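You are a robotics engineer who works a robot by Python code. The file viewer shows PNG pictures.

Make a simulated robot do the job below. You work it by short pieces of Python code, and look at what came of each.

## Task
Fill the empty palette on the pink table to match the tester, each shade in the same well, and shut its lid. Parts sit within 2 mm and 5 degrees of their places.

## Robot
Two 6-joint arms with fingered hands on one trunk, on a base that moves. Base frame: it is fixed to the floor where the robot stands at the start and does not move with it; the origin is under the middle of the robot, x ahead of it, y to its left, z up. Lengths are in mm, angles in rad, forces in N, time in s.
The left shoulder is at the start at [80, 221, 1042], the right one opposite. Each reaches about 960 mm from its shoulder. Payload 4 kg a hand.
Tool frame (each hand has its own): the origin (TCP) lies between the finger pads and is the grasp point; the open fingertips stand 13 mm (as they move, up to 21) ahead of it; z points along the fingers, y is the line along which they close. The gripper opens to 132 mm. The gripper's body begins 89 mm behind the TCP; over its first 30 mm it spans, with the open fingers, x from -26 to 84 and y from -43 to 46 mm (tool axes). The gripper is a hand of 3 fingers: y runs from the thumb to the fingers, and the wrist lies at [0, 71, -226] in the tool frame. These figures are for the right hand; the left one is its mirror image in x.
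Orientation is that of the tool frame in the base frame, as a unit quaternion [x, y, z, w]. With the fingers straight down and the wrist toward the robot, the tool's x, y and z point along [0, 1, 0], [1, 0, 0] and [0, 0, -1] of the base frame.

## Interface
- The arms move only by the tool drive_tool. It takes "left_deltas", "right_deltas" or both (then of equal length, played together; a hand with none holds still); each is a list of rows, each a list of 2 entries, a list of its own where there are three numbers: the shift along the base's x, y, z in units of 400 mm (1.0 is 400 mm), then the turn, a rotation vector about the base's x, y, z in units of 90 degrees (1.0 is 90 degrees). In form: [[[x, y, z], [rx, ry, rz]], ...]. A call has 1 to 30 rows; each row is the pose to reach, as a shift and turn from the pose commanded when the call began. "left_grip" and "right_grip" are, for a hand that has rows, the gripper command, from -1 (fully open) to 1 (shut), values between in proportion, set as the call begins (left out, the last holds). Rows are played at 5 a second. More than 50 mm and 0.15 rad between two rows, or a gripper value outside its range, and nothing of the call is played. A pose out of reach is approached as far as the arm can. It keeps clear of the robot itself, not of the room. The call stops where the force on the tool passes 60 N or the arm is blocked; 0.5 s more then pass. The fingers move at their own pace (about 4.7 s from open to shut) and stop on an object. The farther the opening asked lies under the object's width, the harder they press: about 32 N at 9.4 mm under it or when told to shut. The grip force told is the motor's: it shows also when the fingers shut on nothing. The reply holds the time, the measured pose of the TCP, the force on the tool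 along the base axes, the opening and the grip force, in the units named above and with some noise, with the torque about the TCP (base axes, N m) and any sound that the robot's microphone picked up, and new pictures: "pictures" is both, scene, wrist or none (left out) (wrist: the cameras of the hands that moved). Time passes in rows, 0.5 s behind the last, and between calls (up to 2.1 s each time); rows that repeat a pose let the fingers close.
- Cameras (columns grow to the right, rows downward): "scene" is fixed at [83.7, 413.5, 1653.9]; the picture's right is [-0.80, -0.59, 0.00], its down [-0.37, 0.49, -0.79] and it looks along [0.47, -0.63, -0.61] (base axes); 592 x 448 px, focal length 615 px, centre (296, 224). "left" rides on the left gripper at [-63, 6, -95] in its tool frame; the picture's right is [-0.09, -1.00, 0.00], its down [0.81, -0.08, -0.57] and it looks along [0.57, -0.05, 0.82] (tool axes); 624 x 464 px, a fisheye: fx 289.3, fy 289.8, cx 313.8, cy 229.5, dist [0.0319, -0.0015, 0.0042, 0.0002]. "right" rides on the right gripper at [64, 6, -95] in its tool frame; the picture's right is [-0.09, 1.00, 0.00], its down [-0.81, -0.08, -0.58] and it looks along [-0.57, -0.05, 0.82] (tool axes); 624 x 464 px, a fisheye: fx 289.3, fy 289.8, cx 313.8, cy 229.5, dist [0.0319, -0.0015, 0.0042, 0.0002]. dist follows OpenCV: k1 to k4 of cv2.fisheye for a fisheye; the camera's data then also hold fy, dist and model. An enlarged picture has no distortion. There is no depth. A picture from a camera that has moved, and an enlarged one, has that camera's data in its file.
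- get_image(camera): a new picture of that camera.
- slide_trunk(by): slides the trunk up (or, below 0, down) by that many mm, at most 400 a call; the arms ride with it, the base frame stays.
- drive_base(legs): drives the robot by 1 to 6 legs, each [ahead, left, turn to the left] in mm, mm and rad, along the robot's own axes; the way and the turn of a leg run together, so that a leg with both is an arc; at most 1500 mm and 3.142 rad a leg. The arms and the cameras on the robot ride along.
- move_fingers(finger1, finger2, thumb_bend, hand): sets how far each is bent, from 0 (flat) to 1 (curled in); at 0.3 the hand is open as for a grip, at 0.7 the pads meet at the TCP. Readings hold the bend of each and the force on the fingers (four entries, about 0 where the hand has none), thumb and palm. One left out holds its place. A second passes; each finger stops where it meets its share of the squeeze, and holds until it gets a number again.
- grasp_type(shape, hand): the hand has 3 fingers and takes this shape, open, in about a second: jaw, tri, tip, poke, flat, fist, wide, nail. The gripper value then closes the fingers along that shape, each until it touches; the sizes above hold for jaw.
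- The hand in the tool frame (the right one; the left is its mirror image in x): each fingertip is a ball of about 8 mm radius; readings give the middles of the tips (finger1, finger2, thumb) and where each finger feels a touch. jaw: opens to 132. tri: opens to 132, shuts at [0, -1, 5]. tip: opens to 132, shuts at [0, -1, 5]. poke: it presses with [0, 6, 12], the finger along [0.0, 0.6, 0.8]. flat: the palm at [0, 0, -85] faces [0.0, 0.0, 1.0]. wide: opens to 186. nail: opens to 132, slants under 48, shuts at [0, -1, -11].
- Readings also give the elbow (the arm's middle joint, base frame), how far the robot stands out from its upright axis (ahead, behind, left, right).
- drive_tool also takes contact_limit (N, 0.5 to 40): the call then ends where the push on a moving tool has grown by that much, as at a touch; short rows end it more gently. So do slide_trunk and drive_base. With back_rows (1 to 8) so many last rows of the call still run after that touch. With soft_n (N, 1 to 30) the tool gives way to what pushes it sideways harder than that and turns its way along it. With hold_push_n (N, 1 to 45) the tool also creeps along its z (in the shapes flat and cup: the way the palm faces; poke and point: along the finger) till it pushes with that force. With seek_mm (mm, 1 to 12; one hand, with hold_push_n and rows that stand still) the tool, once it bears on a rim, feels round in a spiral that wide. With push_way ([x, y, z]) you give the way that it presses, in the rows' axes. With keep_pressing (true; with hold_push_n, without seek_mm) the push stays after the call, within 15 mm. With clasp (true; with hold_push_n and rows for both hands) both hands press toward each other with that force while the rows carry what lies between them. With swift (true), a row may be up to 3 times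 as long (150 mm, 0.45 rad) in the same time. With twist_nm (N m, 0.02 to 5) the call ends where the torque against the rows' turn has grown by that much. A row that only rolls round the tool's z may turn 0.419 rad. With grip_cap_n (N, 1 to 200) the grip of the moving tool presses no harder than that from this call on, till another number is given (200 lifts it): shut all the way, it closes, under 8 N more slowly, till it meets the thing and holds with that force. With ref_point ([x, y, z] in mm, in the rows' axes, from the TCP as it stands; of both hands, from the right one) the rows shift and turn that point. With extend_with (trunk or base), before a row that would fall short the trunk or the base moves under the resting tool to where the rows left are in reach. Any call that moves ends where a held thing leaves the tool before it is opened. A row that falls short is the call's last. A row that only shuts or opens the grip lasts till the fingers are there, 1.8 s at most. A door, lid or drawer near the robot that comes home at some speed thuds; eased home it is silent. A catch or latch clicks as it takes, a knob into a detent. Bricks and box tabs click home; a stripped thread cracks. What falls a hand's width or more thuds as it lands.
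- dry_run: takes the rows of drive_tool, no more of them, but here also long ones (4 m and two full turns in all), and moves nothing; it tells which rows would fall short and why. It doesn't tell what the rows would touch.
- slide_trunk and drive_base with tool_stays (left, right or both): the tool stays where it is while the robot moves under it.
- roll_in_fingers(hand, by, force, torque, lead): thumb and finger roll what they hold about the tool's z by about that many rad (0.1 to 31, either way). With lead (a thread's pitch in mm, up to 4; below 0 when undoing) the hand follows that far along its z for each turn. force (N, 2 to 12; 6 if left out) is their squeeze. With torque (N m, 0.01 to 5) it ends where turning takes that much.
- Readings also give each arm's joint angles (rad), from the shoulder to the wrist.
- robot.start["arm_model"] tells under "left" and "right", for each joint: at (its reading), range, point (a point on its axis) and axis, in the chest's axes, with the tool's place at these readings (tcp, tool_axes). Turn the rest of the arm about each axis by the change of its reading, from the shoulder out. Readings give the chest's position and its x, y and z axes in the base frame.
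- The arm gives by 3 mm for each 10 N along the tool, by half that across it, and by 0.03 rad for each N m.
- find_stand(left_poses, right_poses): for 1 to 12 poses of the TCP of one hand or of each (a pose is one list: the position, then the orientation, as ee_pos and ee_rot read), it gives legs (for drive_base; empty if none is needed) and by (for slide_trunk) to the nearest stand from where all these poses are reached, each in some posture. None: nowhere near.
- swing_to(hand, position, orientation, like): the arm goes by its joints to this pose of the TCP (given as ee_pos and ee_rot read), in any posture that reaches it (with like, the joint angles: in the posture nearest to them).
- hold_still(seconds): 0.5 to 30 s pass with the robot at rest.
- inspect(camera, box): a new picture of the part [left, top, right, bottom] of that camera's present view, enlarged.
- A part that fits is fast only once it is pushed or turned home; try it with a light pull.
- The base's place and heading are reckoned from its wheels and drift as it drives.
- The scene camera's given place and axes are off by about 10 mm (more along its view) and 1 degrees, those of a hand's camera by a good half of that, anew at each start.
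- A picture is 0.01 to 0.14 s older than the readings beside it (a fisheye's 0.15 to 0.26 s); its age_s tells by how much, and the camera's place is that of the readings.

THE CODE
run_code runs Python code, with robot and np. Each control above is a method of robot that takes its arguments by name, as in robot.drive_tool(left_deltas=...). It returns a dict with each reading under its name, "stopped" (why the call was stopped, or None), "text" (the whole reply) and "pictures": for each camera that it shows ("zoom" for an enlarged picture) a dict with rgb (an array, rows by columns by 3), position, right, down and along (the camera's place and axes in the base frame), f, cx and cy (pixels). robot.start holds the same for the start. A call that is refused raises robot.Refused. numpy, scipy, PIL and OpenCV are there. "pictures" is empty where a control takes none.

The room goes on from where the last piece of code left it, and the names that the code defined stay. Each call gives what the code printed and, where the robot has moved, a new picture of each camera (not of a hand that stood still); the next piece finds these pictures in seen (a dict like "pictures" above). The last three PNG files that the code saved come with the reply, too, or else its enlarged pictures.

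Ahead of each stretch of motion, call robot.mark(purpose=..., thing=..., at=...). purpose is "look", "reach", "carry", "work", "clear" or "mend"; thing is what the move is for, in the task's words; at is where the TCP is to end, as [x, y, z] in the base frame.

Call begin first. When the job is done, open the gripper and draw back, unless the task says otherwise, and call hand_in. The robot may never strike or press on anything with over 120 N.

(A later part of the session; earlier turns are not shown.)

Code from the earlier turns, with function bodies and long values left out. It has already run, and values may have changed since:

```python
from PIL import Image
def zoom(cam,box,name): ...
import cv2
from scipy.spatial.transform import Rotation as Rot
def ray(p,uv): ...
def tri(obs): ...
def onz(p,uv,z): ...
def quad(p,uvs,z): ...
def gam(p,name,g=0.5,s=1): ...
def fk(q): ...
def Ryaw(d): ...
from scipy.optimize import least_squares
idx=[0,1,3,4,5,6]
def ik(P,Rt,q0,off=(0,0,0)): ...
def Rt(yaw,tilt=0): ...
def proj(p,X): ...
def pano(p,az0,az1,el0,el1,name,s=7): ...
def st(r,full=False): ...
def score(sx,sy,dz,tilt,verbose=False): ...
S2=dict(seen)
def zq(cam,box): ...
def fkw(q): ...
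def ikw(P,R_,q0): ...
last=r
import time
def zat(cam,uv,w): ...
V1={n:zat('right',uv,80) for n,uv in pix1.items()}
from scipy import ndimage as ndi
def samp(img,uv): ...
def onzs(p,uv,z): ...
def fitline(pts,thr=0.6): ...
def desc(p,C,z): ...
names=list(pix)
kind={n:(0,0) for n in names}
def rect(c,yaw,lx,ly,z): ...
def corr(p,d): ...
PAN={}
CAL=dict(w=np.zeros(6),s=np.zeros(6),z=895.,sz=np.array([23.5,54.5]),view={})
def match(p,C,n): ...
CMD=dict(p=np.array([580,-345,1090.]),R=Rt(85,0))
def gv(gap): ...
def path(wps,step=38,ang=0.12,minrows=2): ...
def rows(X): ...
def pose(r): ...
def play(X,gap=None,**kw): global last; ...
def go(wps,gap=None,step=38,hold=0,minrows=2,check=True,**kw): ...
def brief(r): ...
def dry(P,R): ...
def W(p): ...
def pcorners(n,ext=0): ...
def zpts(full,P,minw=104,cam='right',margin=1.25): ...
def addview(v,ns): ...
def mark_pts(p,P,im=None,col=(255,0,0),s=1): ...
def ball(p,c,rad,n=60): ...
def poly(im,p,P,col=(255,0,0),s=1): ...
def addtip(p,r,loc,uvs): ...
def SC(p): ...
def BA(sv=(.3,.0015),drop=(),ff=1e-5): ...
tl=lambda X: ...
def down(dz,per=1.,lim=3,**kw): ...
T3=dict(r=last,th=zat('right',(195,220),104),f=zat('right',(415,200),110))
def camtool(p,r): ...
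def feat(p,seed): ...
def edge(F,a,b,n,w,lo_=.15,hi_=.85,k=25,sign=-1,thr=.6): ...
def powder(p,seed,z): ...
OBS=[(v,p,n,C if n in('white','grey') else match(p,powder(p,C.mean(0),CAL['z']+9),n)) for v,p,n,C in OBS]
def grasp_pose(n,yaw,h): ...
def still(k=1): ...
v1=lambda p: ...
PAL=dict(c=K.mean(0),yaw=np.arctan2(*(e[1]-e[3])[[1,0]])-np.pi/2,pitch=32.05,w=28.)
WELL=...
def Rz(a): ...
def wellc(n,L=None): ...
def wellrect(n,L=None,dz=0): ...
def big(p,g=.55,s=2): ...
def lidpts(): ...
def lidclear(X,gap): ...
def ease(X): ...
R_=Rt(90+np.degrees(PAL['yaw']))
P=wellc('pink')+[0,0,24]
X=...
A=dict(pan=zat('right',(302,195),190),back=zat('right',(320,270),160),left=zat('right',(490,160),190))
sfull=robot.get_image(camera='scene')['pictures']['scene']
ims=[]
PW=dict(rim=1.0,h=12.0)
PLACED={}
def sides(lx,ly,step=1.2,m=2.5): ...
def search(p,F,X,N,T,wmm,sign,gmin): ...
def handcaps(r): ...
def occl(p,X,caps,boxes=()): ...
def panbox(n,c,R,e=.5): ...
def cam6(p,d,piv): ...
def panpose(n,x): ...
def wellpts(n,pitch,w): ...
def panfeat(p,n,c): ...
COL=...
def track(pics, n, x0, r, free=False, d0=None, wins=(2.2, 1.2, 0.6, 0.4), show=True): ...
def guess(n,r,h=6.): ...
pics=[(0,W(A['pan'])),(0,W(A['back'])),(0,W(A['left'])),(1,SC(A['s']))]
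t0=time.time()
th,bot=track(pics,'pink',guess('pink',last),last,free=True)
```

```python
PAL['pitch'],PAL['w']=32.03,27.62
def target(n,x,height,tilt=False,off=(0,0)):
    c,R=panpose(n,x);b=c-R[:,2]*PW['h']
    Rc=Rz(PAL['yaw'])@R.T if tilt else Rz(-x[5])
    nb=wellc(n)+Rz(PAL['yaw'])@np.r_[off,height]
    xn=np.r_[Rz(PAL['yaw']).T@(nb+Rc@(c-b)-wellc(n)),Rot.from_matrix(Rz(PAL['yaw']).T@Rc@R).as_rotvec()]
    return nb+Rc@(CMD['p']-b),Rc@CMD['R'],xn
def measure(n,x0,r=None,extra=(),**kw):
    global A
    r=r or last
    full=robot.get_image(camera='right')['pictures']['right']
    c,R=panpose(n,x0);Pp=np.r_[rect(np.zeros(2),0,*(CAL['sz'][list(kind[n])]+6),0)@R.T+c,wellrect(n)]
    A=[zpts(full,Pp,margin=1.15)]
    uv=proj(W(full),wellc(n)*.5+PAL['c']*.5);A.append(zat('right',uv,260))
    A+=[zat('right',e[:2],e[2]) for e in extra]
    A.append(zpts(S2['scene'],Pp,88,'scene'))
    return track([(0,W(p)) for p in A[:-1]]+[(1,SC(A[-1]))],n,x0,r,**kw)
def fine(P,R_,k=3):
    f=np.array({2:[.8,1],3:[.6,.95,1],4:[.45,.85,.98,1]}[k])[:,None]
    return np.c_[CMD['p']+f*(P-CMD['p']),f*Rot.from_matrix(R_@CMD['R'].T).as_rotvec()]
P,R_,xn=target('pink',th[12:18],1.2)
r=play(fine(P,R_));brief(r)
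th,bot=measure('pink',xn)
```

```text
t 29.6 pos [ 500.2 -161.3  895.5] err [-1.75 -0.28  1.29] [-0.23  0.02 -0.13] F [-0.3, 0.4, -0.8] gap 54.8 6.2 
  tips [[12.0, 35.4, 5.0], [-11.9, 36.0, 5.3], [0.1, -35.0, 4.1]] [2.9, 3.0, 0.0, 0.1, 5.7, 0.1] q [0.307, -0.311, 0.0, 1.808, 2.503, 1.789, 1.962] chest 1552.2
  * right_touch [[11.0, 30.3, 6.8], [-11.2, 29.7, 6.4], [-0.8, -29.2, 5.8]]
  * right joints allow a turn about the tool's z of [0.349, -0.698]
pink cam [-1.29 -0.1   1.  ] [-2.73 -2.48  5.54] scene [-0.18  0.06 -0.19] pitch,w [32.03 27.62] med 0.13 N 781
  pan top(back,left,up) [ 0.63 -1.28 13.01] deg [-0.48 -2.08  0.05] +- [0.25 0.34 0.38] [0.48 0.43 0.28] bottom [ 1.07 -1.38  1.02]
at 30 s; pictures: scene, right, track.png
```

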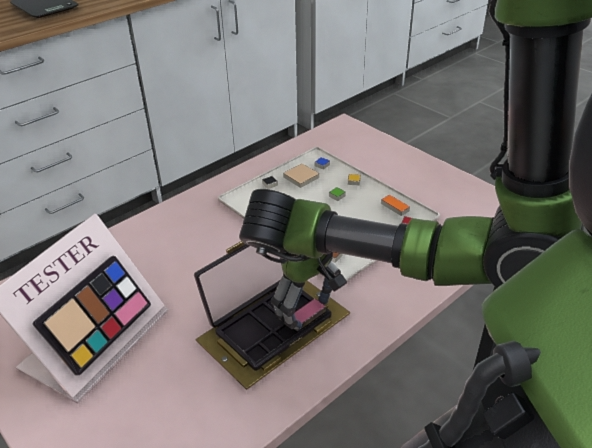

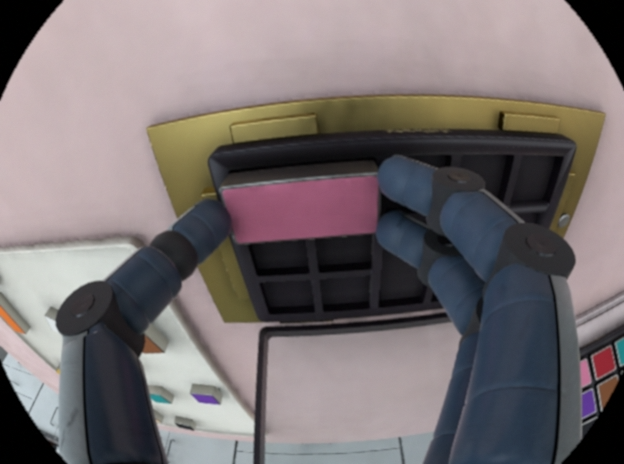

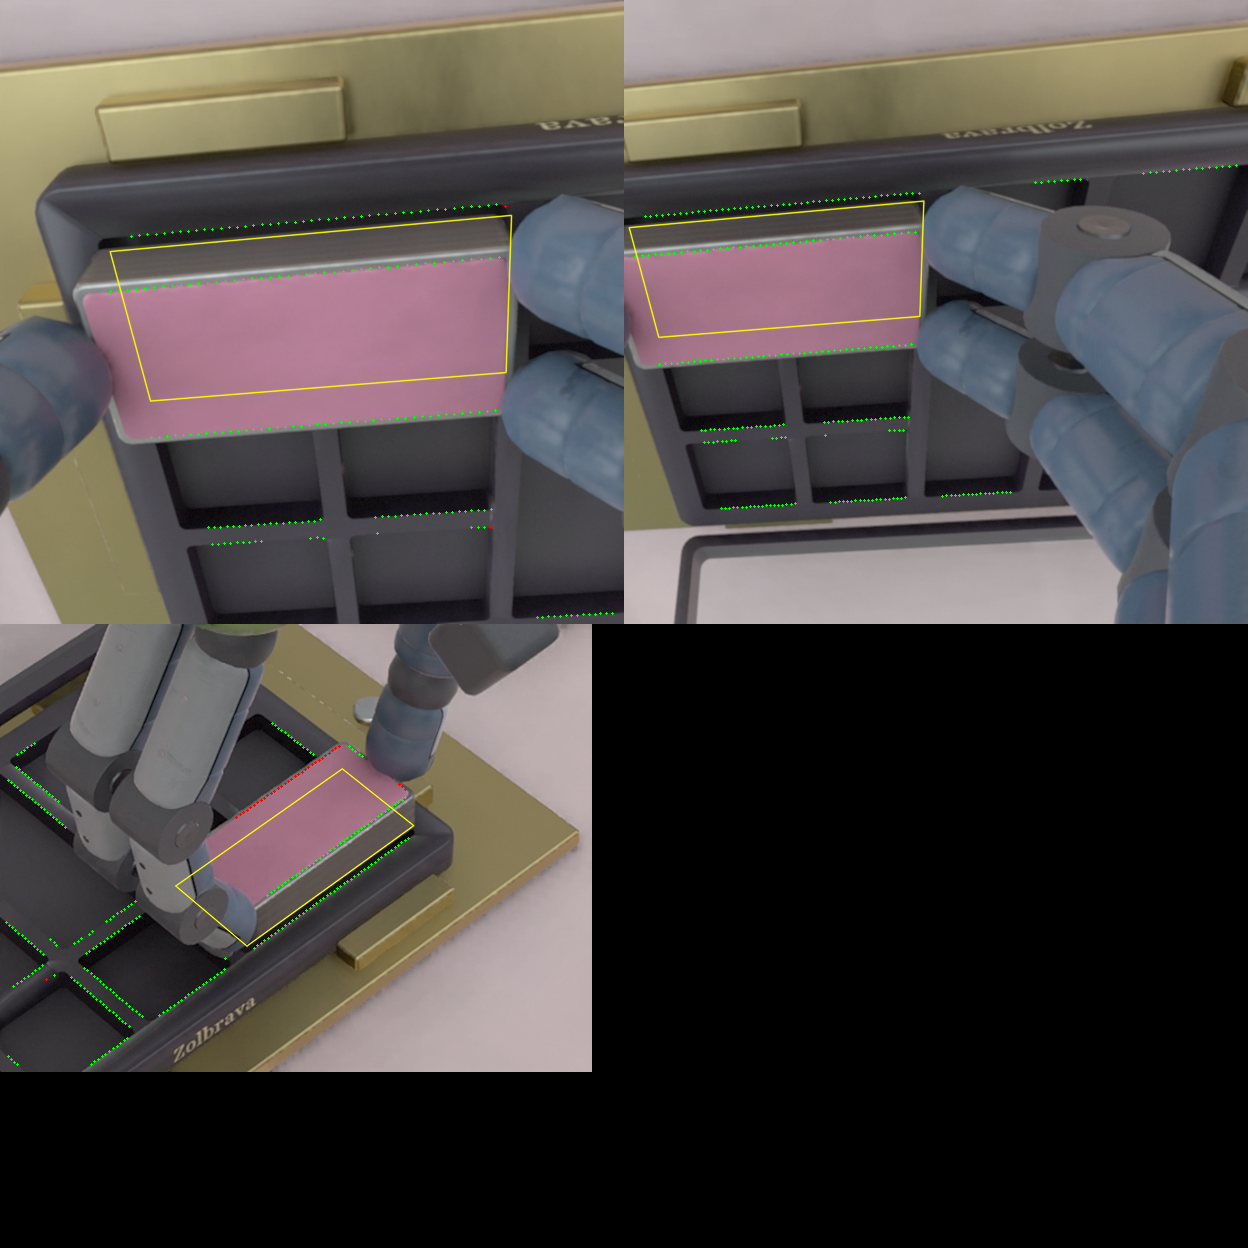

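```python
def gridscore(items,rng=4.5,stp=.3):
    g=np.arange(-rng,rng+.01,stp);D=np.stack(np.meshgrid(g,g,[0],indexing='ij'),-1).reshape(-1,3)@Rz(PAL['yaw']).T;S=np.zeros(len(D))
    for p,F,X,N,sign,cap in items:
        if not len(X): continue
        v=[]
        for e in (.4,-.4):
            uv=proj(p,X[None]+D[:,None]+N[None]*e);v.append(ndi.map_coordinates(F,[uv[...,1]-.5,uv[...,0]-.5],order=1,mode='nearest'))
        S+=np.clip(sign*(v[0]-v[1]),-cap*.3,cap).sum(1)
    return D[np.argmax(S)]
def inview(p,X,m=25):
    uv=proj(p,X);return (uv.min(1)>m)&(uv[:,0]<p['rgb'].shape[1]-m)&(uv[:,1]<p['rgb'].shape[0]-m)
def coarse(pics,n,x0,r):
    caps=handcaps(r);others=[k for k in PLACED if k!=n];c,R=panpose(n,x0)
    bx=[panbox(k,*panpose(k,PLACED[k])) for k in others]+[panbox(n,c,R,1.5)];items=[]
    for g,p in pics:
        if g: continue
        F=np.log(cv2.GaussianBlur(p['rgb'].astype(np.float32),(0,0),0.8).mean(2)+12)
        X,N=map(np.vstack,zip(*[wellpts(k,PAL['pitch'],PAL['w']) for k in WELL if k not in others]));ok=~occl(p,X,caps,bx)&inview(p,X)
        items.append((p,F,X[ok],N[ok],1,.25))
        for k in others:
            if k in('white','black'): continue
            ck,Rk=panpose(k,PLACED[k]);Pl,Nl=sides(*CAL['sz'][list(kind[k])]);X=Pl@Rk.T+ck;ok=~occl(p,X,caps,bx[-1:])&inview(p,X)
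            items.append((p,panfeat(p,k,0)[0]*.5,X[ok],(Nl@Rk.T)[ok],-1,.35))
    d=-gridscore(items);items=[]
    for g,p in pics:
        if g: continue
        p=cam6(p,np.r_[d,0,0,0],c);Pl,Nl=sides(*CAL['sz'][list(kind[n])],m=1.8);X=Pl@R.T+c;ok=~occl(p,X,caps)&inview(p,X)
        items.append((p,panfeat(p,n,0)[0],X[ok],(Nl@R.T)[ok],-1,.7))
    x=np.array(x0,float);x[:3]+=Rz(PAL['yaw']).T@gridscore(items)
    return np.r_[d,0,0,0,-.18,.06,-.2,0,0,0],x
def refit(n,x0,r=None,**kw):
    r=r or last;pics=[(0,W(p)) for p in A[:-1]]+[(1,SC(A[-1]))]
    d0,x=coarse(pics,n,x0,r)
    return track(pics,n,x,r,d0=d0,wins=(1.3,.9,.6,.4),**kw)
def measure(n,x0,r=None,extra=(),**kw):
    global A
    full=robot.get_image(camera='right')['pictures']['right']
    c,R=panpose(n,x0);Pp=np.r_[rect(np.zeros(2),0,*(CAL['sz'][list(kind[n])]+6),0)@R.T+c,wellrect(n)]
    A=[zpts(full,Pp,margin=1.15)]
    uv=proj(W(full),wellc(n)*.6+PAL['c']*.4);A.append(zat('right',uv,260))
    A+=[zat('right',e[:2],e[2]) for e in extra]
    A.append(zpts(S2['scene'],Pp,88,'scene'))
    return refit(n,x0,r,**kw)
th,bot=refit('pink',xn)
print('cam in cmd frame',CMD['R'].T@(A[0]['position']-CMD['p']))
th,bot=measure('pink',xn)
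print('cam in cmd frame',CMD['R'].T@(A[0]['position']-CMD['p']))
```

```text
pink cam [-0.82  2.5   0.98] [-2.95 -2.95  5.75] scene [-0.03 -0.07 -0.37] pitch,w [32.03 27.62] med 0.17 N 1104
  pan top(back,left,up) [-0.05 -0.35 14.15] deg [-0.54 -0.96  0.04] +- [0.1  0.1  0.18] [0.41 0.21 0.24] bottom [ 0.15 -0.47  2.15]
cam in cmd frame [ 63.76   5.31 -94.99]
pink cam [-0.85  2.51  1.04] [-2.48 -2.37  5.69] scene [-0.05 -0.05 -0.34] pitch,w [32.03 27.62] med 0.17 N 1099
  pan top(back,left,up) [-0.15 -0.4  14.34] deg [-0.33 -0.77  0.16] +- [0.09 0.09 0.16] [0.37 0.19 0.22] bottom [ 0.02 -0.47  2.34]
cam in cmd frame [ 63.76   5.31 -94.99]
at 30 s; pictures: track.png
```

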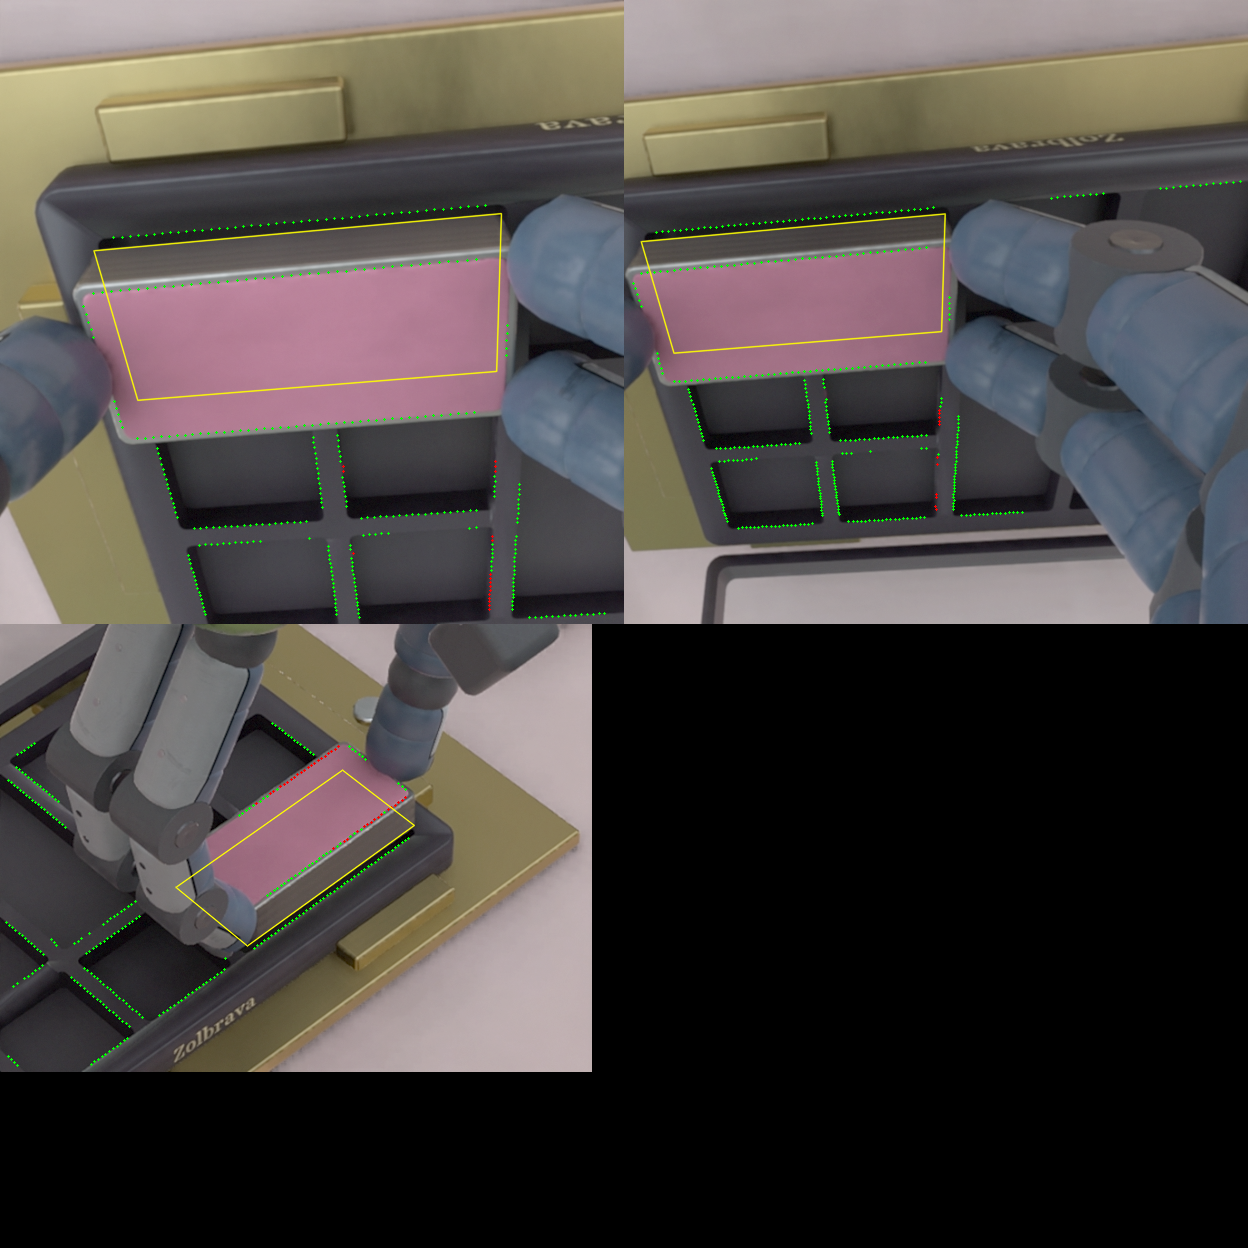

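```python
def insert(n,x,depth,per=1.,lim=2.5,off=(0,0),tilt=False):
    P,R_,xn=target(n,x,-depth,tilt,off);dz=CMD['p'][2]-P[2];k=max(3,int(np.ceil(dz/per)))
    f=np.minimum(1,np.arange(1,k+1)/1.)[:,None];X=np.c_[CMD['p']+f*(P-CMD['p']),f*Rot.from_matrix(R_@CMD['R'].T).as_rotvec()]
    X[:,2]=CMD['p'][2]-dz*(np.arange(1,k+1)-.5)/(k-.5)
    r=play(X,contact_limit=lim);brief(r)
    if r['stopped']: xn[2]+=CMD['p'][2]-P[2]
    return xn
xn=insert('pink',th[12:18],3)
th,bot=measure('pink',xn)
```

```text
t 31.3 pos [ 500.2 -161.3  890.1] err [-1.81 -0.74  1.23] [-0.24 -0.09  0.03] F [0.9, -0.3, 1.7] gap 54.7 6.2 
  tips [[12.0, 35.4, 5.0], [-11.9, 36.0, 5.3], [0.1, -35.0, 4.1]] [3.5, 3.7, 0.1, 0.0, 5.7, 0.1] q [0.304, -0.305, 0.0, 1.791, 2.505, 1.778, 1.974] chest 1552.2
  * right_touch [[12.0, 30.9, 6.8], [-12.4, 30.9, 7.5], [0.0, -28.4, 5.1]]
  * right joints allow a turn about the tool's z of [0.349, -0.698]
pink cam [ 0.21 -0.05  1.5 ] [ 0.44 -0.99 -0.01] scene [-0.04 -0.14 -0.48] pitch,w [32.03 27.62] med 0.13 N 1004
  pan top(back,left,up) [ 0.31 -0.57  9.22] deg [-0.   -0.63  0.18] +- [0.1  0.09 0.17] [0.39 0.2  0.23] bottom [ 0.44 -0.57 -2.78]
at 31 s; pictures: scene, right, track.png
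```

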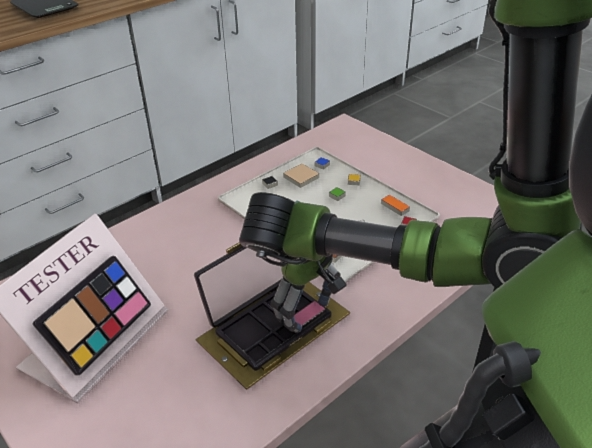

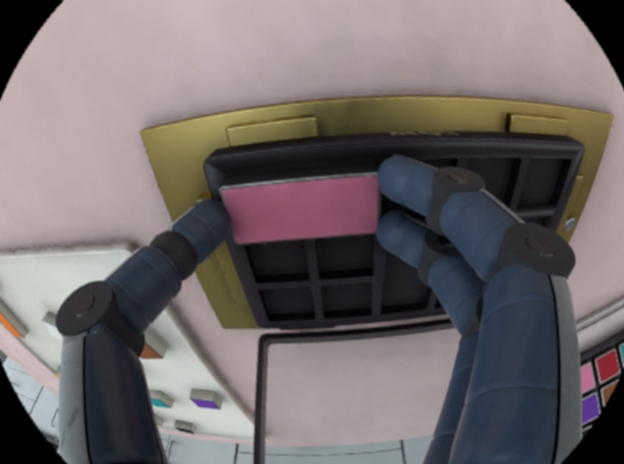

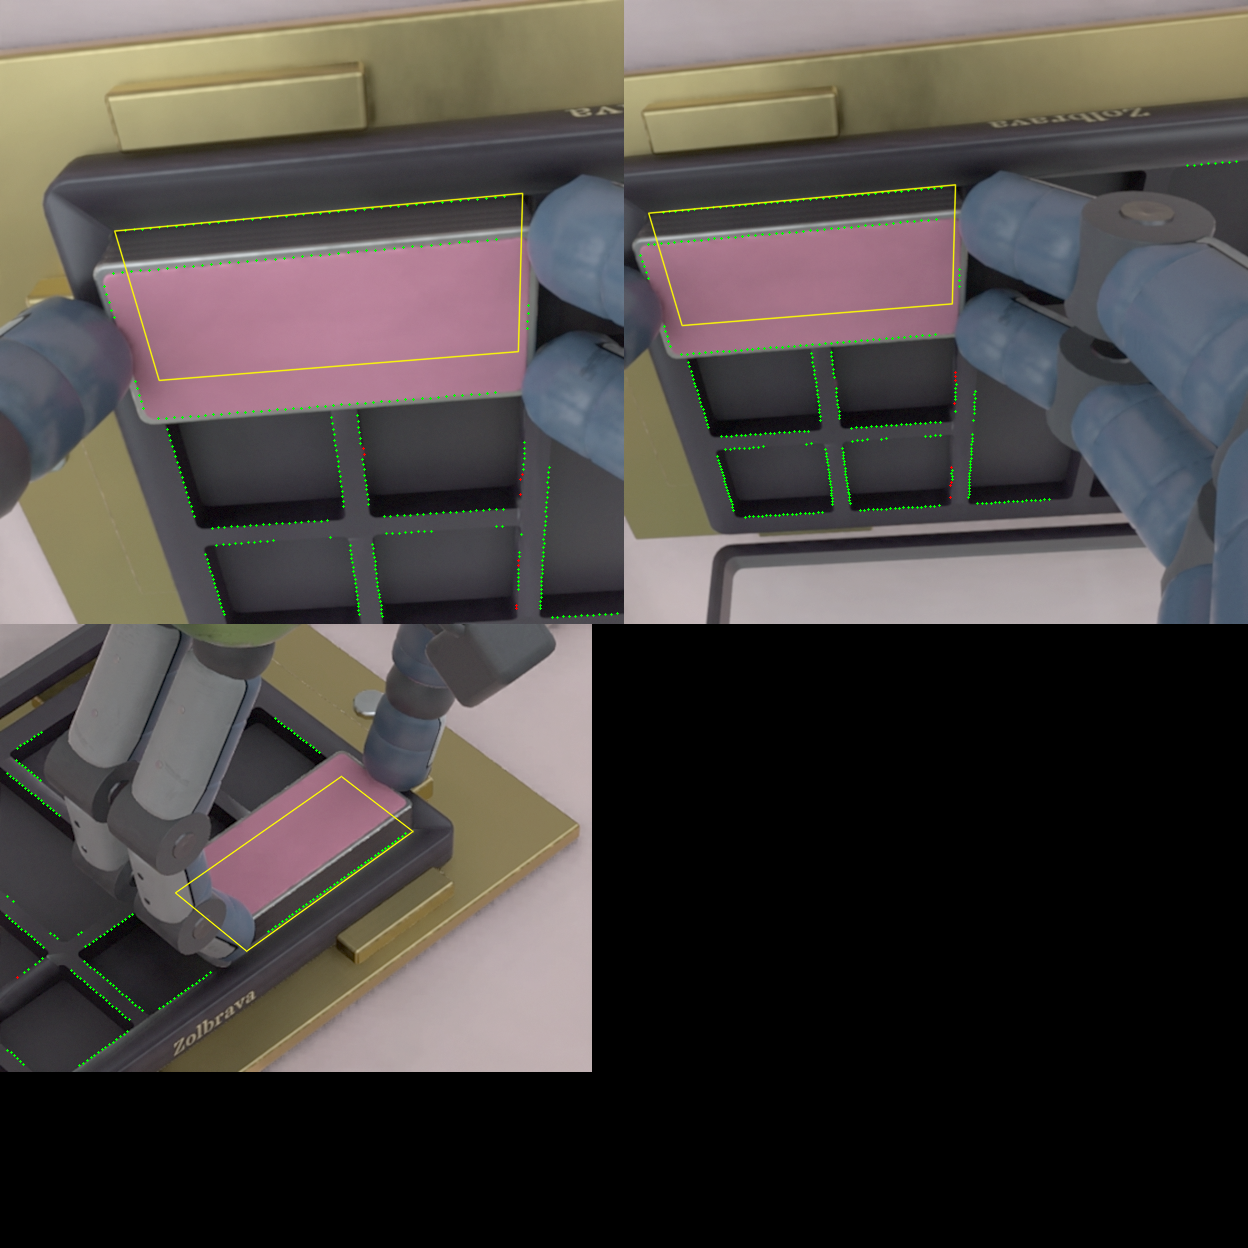

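```python
robot.mark(purpose='clear',thing='pink pan',at=CMD['p'].tolist())
X=still(1);X[0,2]+=.5
r=play(X,gap=65);brief(r)
th,bot=measure('pink',np.array([0,0,6.,0,0,0]))
Image.fromarray(big(A[-1])).save('a.png')
```

```text
t 32.5 pos [ 500.2 -161.5  890. ] err [-1.81 -0.94  0.63] [-0.24 -0.09  0.03] F [-0.4, -0.3, 0.0] gap 64.3 0.1 
  tips [[12.9, 41.7, 5.1], [-11.5, 42.1, 5.2], [-0.8, -40.3, 4.1]] [0.3, 0.4, 0.0, 0.0, 0.0, 0.0] q [0.304, -0.307, 0.0, 1.791, 2.505, 1.778, 1.974] chest 1552.2
  * right_touch [None, [-14.7, 42.9, 13.9], None]
  * right joints allow a turn about the tool's z of [0.349, -0.698]
pink cam [0.09 0.18 0.65] [ 0.34 -1.79 -0.02] scene [ 0.13 -0.22 -0.65] pitch,w [32.03 27.62] med 0.16 N 1162
  pan top(back,left,up) [ 0.05 -0.34  5.93] deg [ 0.13 -0.67  0.2 ] +- [0.06 0.06 0.11] [0.29 0.15 0.17] bottom [ 0.19 -0.31 -6.07]
at 33 s; pictures: scene, right, track.png, a.png
```

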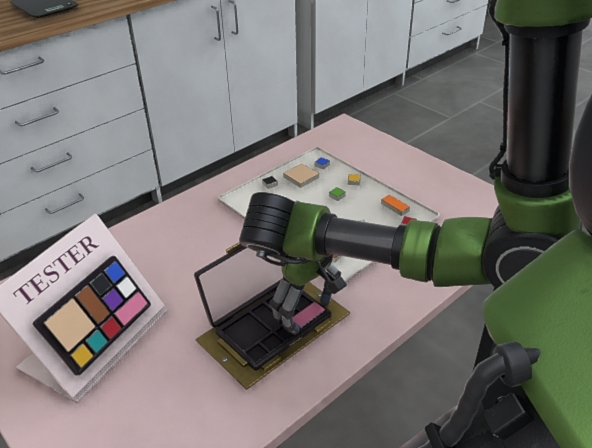

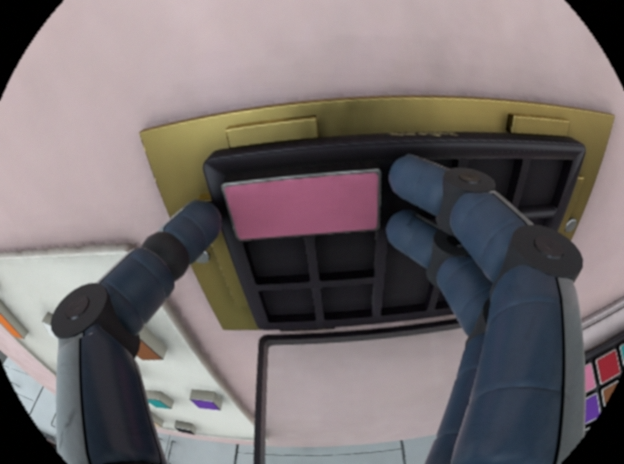

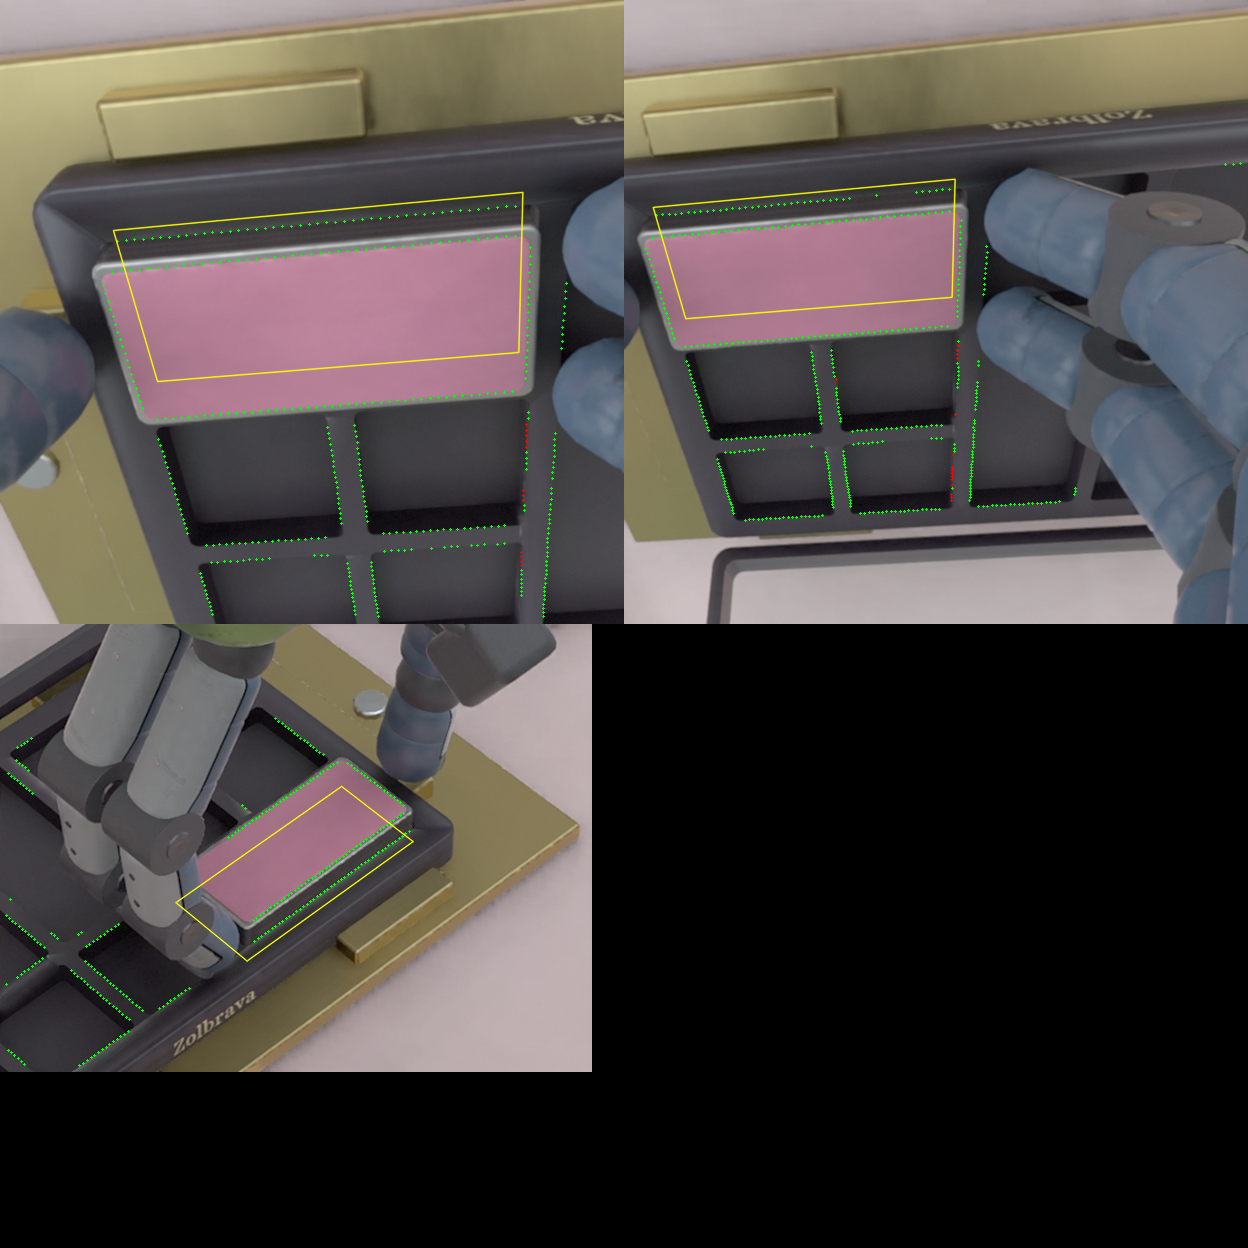

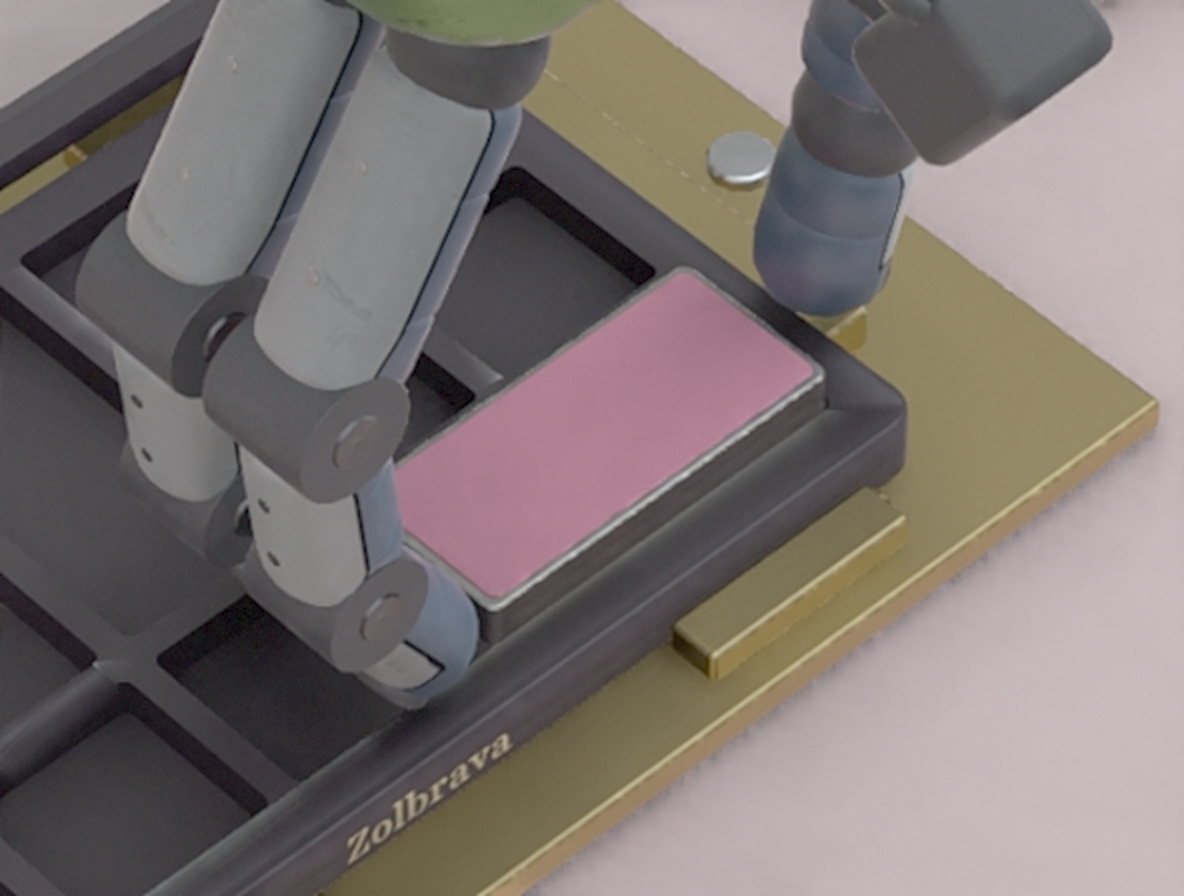

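```python
PLACED['pink']=np.r_[th[12:15],0,0,th[17]]
CAMP=np.array([63.3,6.0,-94.6]);CAMR=np.array([[-.0930,.9957,-.0003],[-.8145,-.0765,-.5751],[-.5726,-.0532,.8181]]).T
def intool(p):
    q=dict(p);q.update(position=CAMP,right=CAMR[:,0],down=CAMR[:,1],along=CAMR[:,2]);return W(q)
def axes(p): return np.array([p['right'],p['down'],p['along']]).T
def totool(pw,X):
    t=intool(pw);return t['position']+axes(t)@axes(pw).T@(X-pw['position'])
print('pink in tool',totool(cam6(W(A[0]),th[:6],wellc('pink')),panpose('pink',th[12:18])[0]))
TR=np.array([onz(SC(S2['scene']),uv,868) for uv in [(338,282),(439,213),(318,148),(218,199)]]);print(TR)
def tipclear(n,yaw,gap):
    R_=Rt(yaw);out=[]
    for t in ([12,gap/2+8,0],[-12,gap/2+8,0],[0,-gap/2-8.5,0]):
        c=(R_@t)[:2]+PAN[n][:2];ds=[]
        for k in names:
            if k==n or k in PLACED: continue
            l=Rz(PAN[k][2])[:2,:2].T@(c-PAN[k][:2]);ds.append((round(float(np.linalg.norm(np.maximum(0,np.abs(l)-CAL['sz'][list(kind[k])]/2-1))),1),k))
        for i in range(4):
            e=TR[(i+1)%4,:2]-TR[i,:2];e/=np.linalg.norm(e);d=c-TR[i,:2];ds.append((round(float(abs(e[0]*d[1]-e[1]*d[0])-3),1),'rim'))
        out.append(min(ds))
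    return out
def qpath(X):
    q=np.array(last['right_joint angles']);out=[]
    for x in X:
        q,c=ikw(x[:3],Rot.from_rotvec(x[3:]).as_matrix()@CMD['R'],q);out.append(np.r_[q[idx],c])
    return np.array(out)
def safeplay(X,gap,cur=None,minclear=6,**kw):
    lc=lidclear(X,max(gap or 0,last['right_finger_gap']));d=robot.dry_run(right_deltas=rows(X))['text']
    print('rows',len(X),'lid clearance',round(lc,1),d.split('\n')[0])
    if lc<minclear or not d.startswith('every row'): print(qpath(X));raise RuntimeError('not played')
    r=play(X,gap,**kw);brief(r);return r
n='red';yaw=90+np.degrees(PAN[n][2]);print(yaw,tipclear(n,yaw,35))
P,R_=grasp_pose(n,yaw,3.3);c0=CMD['p'].copy()
X=ease(path([(c0+[0,0,18],CMD['R']),(c0+[-2,-35,42],CMD['R']),(P+[0,40,48],R_),(P+[0,0,14],R_)]))
print(X[:4]);print(qpath(X))
print(ikw(wellc('red')+[0,0,20],Rt(169.6),last['right_joint angles']))
```

```text
pink in tool [-0.1   0.44  7.78]
[[ 511.31 -266.23  868.  ]
 [ 455.95 -559.12  868.  ]
 [ 807.97 -621.22  868.  ]
 [ 863.89 -326.91  868.  ]]
104.90039962988124 [(-0.3, 'rim'), (16.0, 'rim'), (18.5, 'orange')]
[[ 502.01 -160.56  903.99    0.      0.      0.  ]
 [ 501.04 -177.29  925.91    0.      0.      0.  ]
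 [ 499.08 -212.78  931.57    0.      0.      0.01]
 [ 497.13 -249.27  931.8     0.      0.      0.08]]
[[ 0.31 -0.31  1.84  2.5   1.81  1.95  0.  ]
 [ 0.37 -0.33  1.92  2.48  1.82  1.86  0.  ]
 [ 0.5  -0.35  1.95  2.45  1.74  1.73  0.  ]
 [ 0.65 -0.36  1.96  2.44  1.6   1.57  0.  ]
 [ 0.8  -0.37  1.96  2.46  1.46  1.4   0.  ]
 [ 0.95 -0.35  1.95  2.49  1.32  1.22  0.  ]
 [ 1.09 -0.33  1.93  2.56  1.2   1.03  0.  ]
 [ 1.22 -0.29  1.9   2.65  1.1   0.83  0.  ]
 [ 1.34 -0.23  1.86  2.74  1.04  0.65  0.  ]
 [ 1.42 -0.16  1.78  2.8   0.99  0.55  0.  ]
 [ 1.45 -0.12  1.69  2.81  0.94  0.53  0.  ]
 [ 1.46 -0.11  1.65  2.81  0.91  0.53  0.  ]
 [ 1.46 -0.11  1.64  2.81  0.91  0.53  0.  ]
 [ 1.46 -0.11  1.64  2.81  0.9   0.53  0.  ]]
(array([ 0.25, -0.5 ,  0.  ,  1.94,  2.72,  0.85,  0.68]), np.float64(2.0820635943861653e-25))
at 33 s; pictures: none, as the robot has not moved
```

```python
def planeline(p,a,b,p2,uv):
    o,d1=ray(p,a);_,d2=ray(p,b);nn=np.cross(d1,d2);o2,d=ray(p2,uv);return o2+d*((o-o2)@nn)/(d@nn)
print('rim',[planeline(v1(V1['pink']),(1228-624,130),(1172-624,580),SC(T3['s']),uv) for uv in ((1,203),(374,447))])
robot.mark(purpose='reach',thing='red pan',at=P.tolist())
r=safeplay(X,35)
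def seepan(n):
    full=robot.get_image(camera='right')['pictures']['right']
    p=zpts(full,pcorners(n,14));pw=W(p);F=panfeat(pw,n,0)[0];caps=handcaps(last)
    Pl,Nl=sides(*CAL['sz'][list(kind[n])],step=.8,m=1.8);t=np.r_[PAN[n],CAL['z']]
    pts=lambda t:Pl@Rz(t[2]).T+[t[0],t[1],t[3]]
    ok=~occl(pw,pts(t),caps);t[:2]+=gridscore([(pw,F,pts(t)[ok],(Nl@Rz(t[2]).T)[ok],-1,.7)])[:2]
    for wmm in (.9,.6,.4):
        N=Nl@Rz(t[2]).T;m,nn,ok=search(pw,F,pts(t),N,np.cross([0,0,1],N),wmm,-1,.06);ok&=~occl(pw,pts(t),caps)
        s_=least_squares(lambda t:np.r_[np.sum((proj(pw,pts(t)[ok])-m[ok])*nn[ok],1)/1.5,(t[3]-CAL['z'])/.5],t,loss='soft_l1');t=s_.x
    c=totool(pw,t[[0,1,3]]);u=totool(pw,t[[0,1,3]]+Rz(t[2])[:,0])-c;a=(np.arctan2(u[1],u[0])+np.pi/4)%(np.pi/2)-np.pi/4
    print(n,'seen at',t[:2]-PAN[n][:2],round(np.degrees(t[2]-PAN[n][2]),2),round(t[3]-CAL['z'],2),'N',ok.sum(),'/',len(ok),'in tool',c,round(np.degrees(a),2))
    im=p['rgb'].copy();poly(im,pw,rect(t,t[2],*CAL['sz'][list(kind[n])],t[3]),(255,255,0));Image.fromarray(im).save('pan.png')
    return c,a
c,a=seepan('red')
```

```text
rim [array([ 847.61, -328.59,  868.62]), array([ 704.36, -302.69,  874.31])]
rows 14 lid clearance 65.3 every row is in reach
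t 35.7 pos [ 488.1 -489.1  898.8] err [-0.35  0.24  0.55] [-0.03  0.23 -0.2 ] F [1.2, 0.4, 0.6] gap 35.4 0.0 
  tips [[12.3, 24.8, 4.8], [-12.6, 26.6, 4.9], [-0.8, -25.9, 4.3]] [0.0, 0.0, 0.0, 0.1, 0.0, 0.1] q [1.459, -0.112, 0.0, 1.646, 2.805, 0.908, 0.536] chest 1550.6
  * right joints allow a turn about the tool's z of [1.92, 0.0]
red seen at [0.59 0.05] 0.0 -0.37 N 108 / 108 in tool [-1.02 -0.49 22.52] -0.26
at 36 s; pictures: scene, right, pan.png
```

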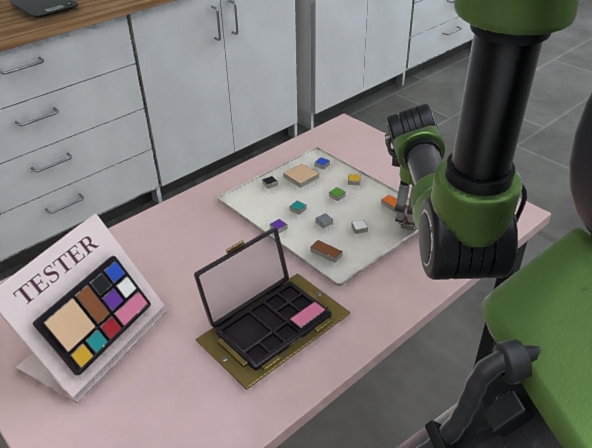

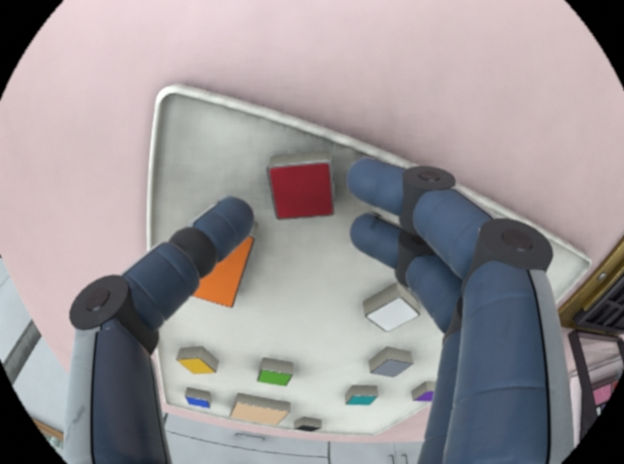

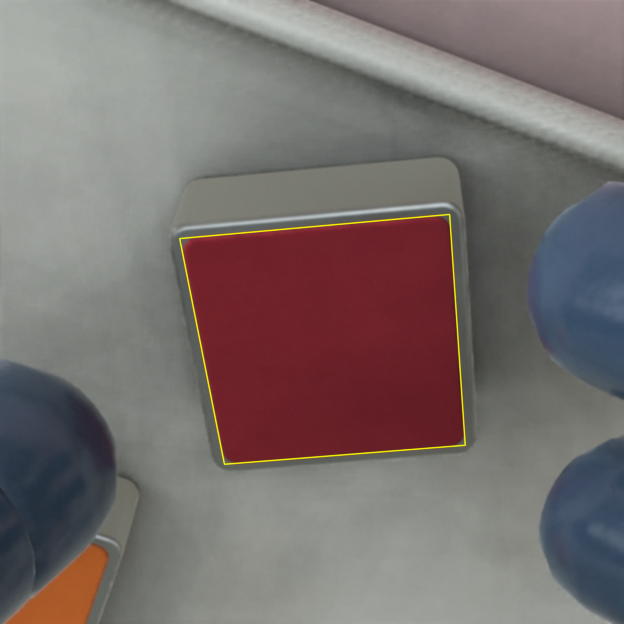

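```python
def descend(c,a,dz,guard=False):
    P=CMD['p']+CMD['R']@(c-[0,-.1,dz]);R_=CMD['R']@Rz(a)
    f=np.array([.55,.85,.97,1.] if not guard else [.33,.62,.8,.9,.96,1])[:,None];g=np.minimum(1,f*1.8)
    X=np.c_[CMD['p']+g*(P-CMD['p']),g*Rot.from_matrix(R_@CMD['R'].T).as_rotvec()];X[:,2]=CMD['p'][2]+f[:,0]*(P[2]-CMD['p'][2])
    r=play(X,**(dict(contact_limit=2.5) if guard else {}));brief(r);return r
r=descend(c,a,7.5,True)
c,a=seepan('red')
if not r['stopped'] and abs(c[0])<.9:
    r=play(still(1),gap=0,grip_cap_n=4);brief(r)
    c,a=seepan('red')
```

```text
t 37.1 pos [ 489.8 -490.3  884.8] err [ 0.26 -0.85  1.57] [-0.14  0.21 -0.1 ] F [0.8, -0.6, 0.1] gap 35.4 0.1 
  tips [[12.3, 24.8, 4.8], [-12.6, 26.6, 4.9], [-0.8, -25.9, 4.3]] [0.4, 0.0, 0.0, 0.1, 0.0, 0.0] q [1.457, -0.101, 0.0, 1.593, 2.798, 0.866, 0.545] chest 1550.6
  * right_touch [[13.9, 24.5, 14.3], None, None]
  * right joints allow a turn about the tool's z of [2.094, 0.0]
red seen at [-0.36 -0.47] -0.04 0.14 N 108 / 108 in tool [0.22 0.71 8.64] 0.24
t 38.7 pos [ 489.5 -488.9  885.5] err [-0.04  0.55  2.27] [-0.14  0.21 -0.1 ] F [0.1, 0.4, 1.0] gap 23.2 3.7 
  tips [[12.1, 18.7, 5.2], [-12.0, 19.0, 5.1], [-0.1, -18.7, 3.0]] [1.3, 1.6, 0.1, 0.0, 3.1, 0.1] q [1.457, -0.103, 0.0, 1.593, 2.796, 0.864, 0.546] chest 1550.6
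  * left_mean force [-0.12, 0.0, -0.13]
  * right_mean force [0.32, 0.18, 1.11]
  * right_touch [[12.2, 13.1, 7.2], [-11.7, 12.6, 8.2], [0.2, -13.2, 8.6]]
  * right joints allow a turn about the tool's z of [2.094, 0.0]
red seen at [ 0.72 -0.74] 0.22 -0.05 N 81 / 108 in tool [ 0.25 -0.49  7.36] 0.12
at 39 s; pictures: scene, right, pan.png
```

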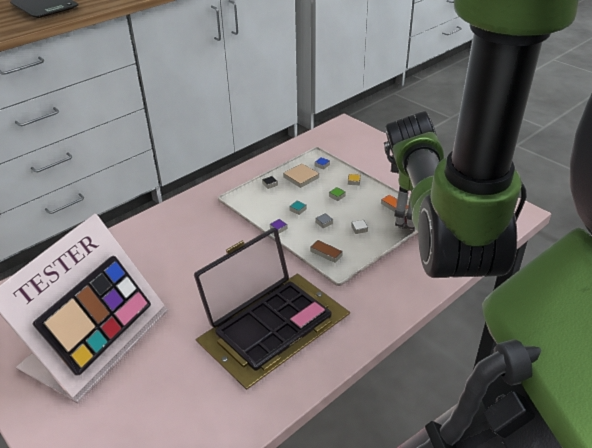

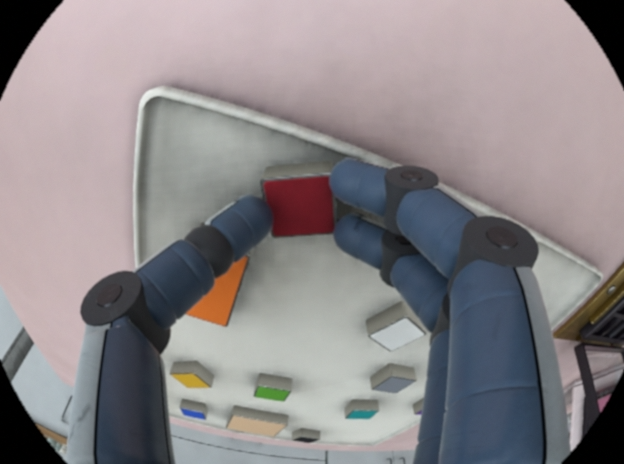

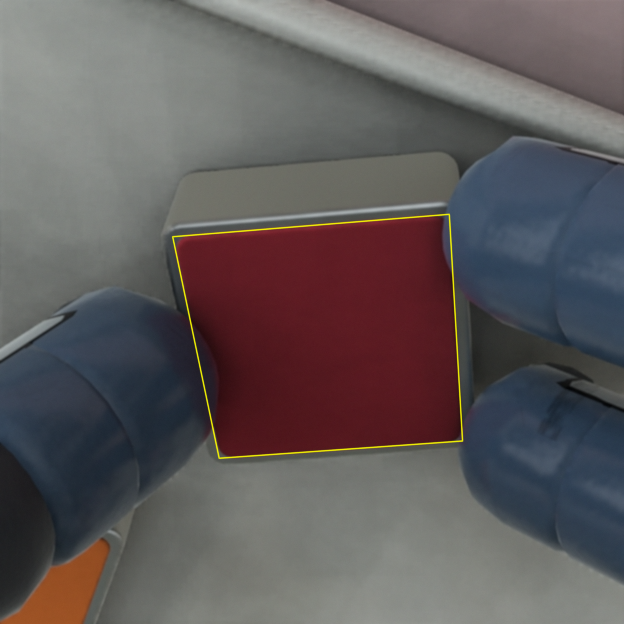

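```python
def inhand(n,x0=None,swap=False):
    p=zat('right',(302,200),120 if kind[n]==(0,0) else 230);t_=intool(p);F=panfeat(p,n,0)[0]
    rr=dict(right_ee_pos=[0,0,0],right_ee_rot=[0,0,0,1],right_fingertips=last['right_fingertips']);caps=handcaps(rr)
    Pl,Nl=sides(*CAL['sz'][list(kind[n])],step=.6,m=1.6);x0=np.array([0,0,7.5,0,0,0.]) if x0 is None else np.array(x0,float);t=x0.copy()
    Rr=lambda t:Rot.from_rotvec(t[3:]).as_matrix();pts=lambda t:Pl@Rr(t).T+t[:3]
    for wmm in (2,1,.6,.4):
        N=Nl@Rr(t).T;m,nn,ok=search(t_,F,pts(t),N,np.cross([0,0,1],N),wmm,-1,.05);ok&=~occl(t_,pts(t),caps)
        t=least_squares(lambda t:np.r_[np.sum((proj(t_,pts(t)[ok])-m[ok])*nn[ok],1),(t-x0)/np.r_[[5]*3,[.1]*3]],t,loss='soft_l1',f_scale=.5,x_scale='jac').x
    print('in hand',t[:3],np.degrees(t[3:]),ok.sum());return t,p
h0,pa=inhand('red')
robot.mark(purpose='carry',thing='red pan',at=(wellc('red')+[0,0,16]).tolist())
r=play(fine(CMD['p']+[0,0,8],CMD['R']));brief(r)
h1,pb=inhand('red')
Image.fromarray(np.hstack([pa['rgb'],pb['rgb']])).save('a.png')
```

```text
in hand [ 0.14 -0.49  7.52] [-0.5  -0.58 -0.19] 101
STOPPED stopped in row 3 (right hand): the held thing left the tool; the commanded pose is now the measured one
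t 39.6 pos [ 489.3 -489.   890.9] err [0. 0. 0.] [-0.14  0.21 -0.1 ] F [-0.4, -0.4, 0.3] gap 13.8 0.1 
  tips [[12.0, 14.9, 4.9], [-11.9, 14.8, 5.2], [-0.5, -15.0, 3.7]] [0.0, 0.0, 0.0, 0.0, 0.0, 0.1] q [1.459, -0.106, 0.0, 1.616, 2.803, 0.883, 0.536] chest 1550.6
  * right joints allow a turn about the tool's z of [2.094, 0.0]
  * stopped in row 3 (right hand) the held thing left the tool; the commanded pose is now the measured one
in hand [-0.01  0.46  7.6 ] [-0.03 -0.25  1.29] 7
at 40 s; pictures: scene, right, a.png
```

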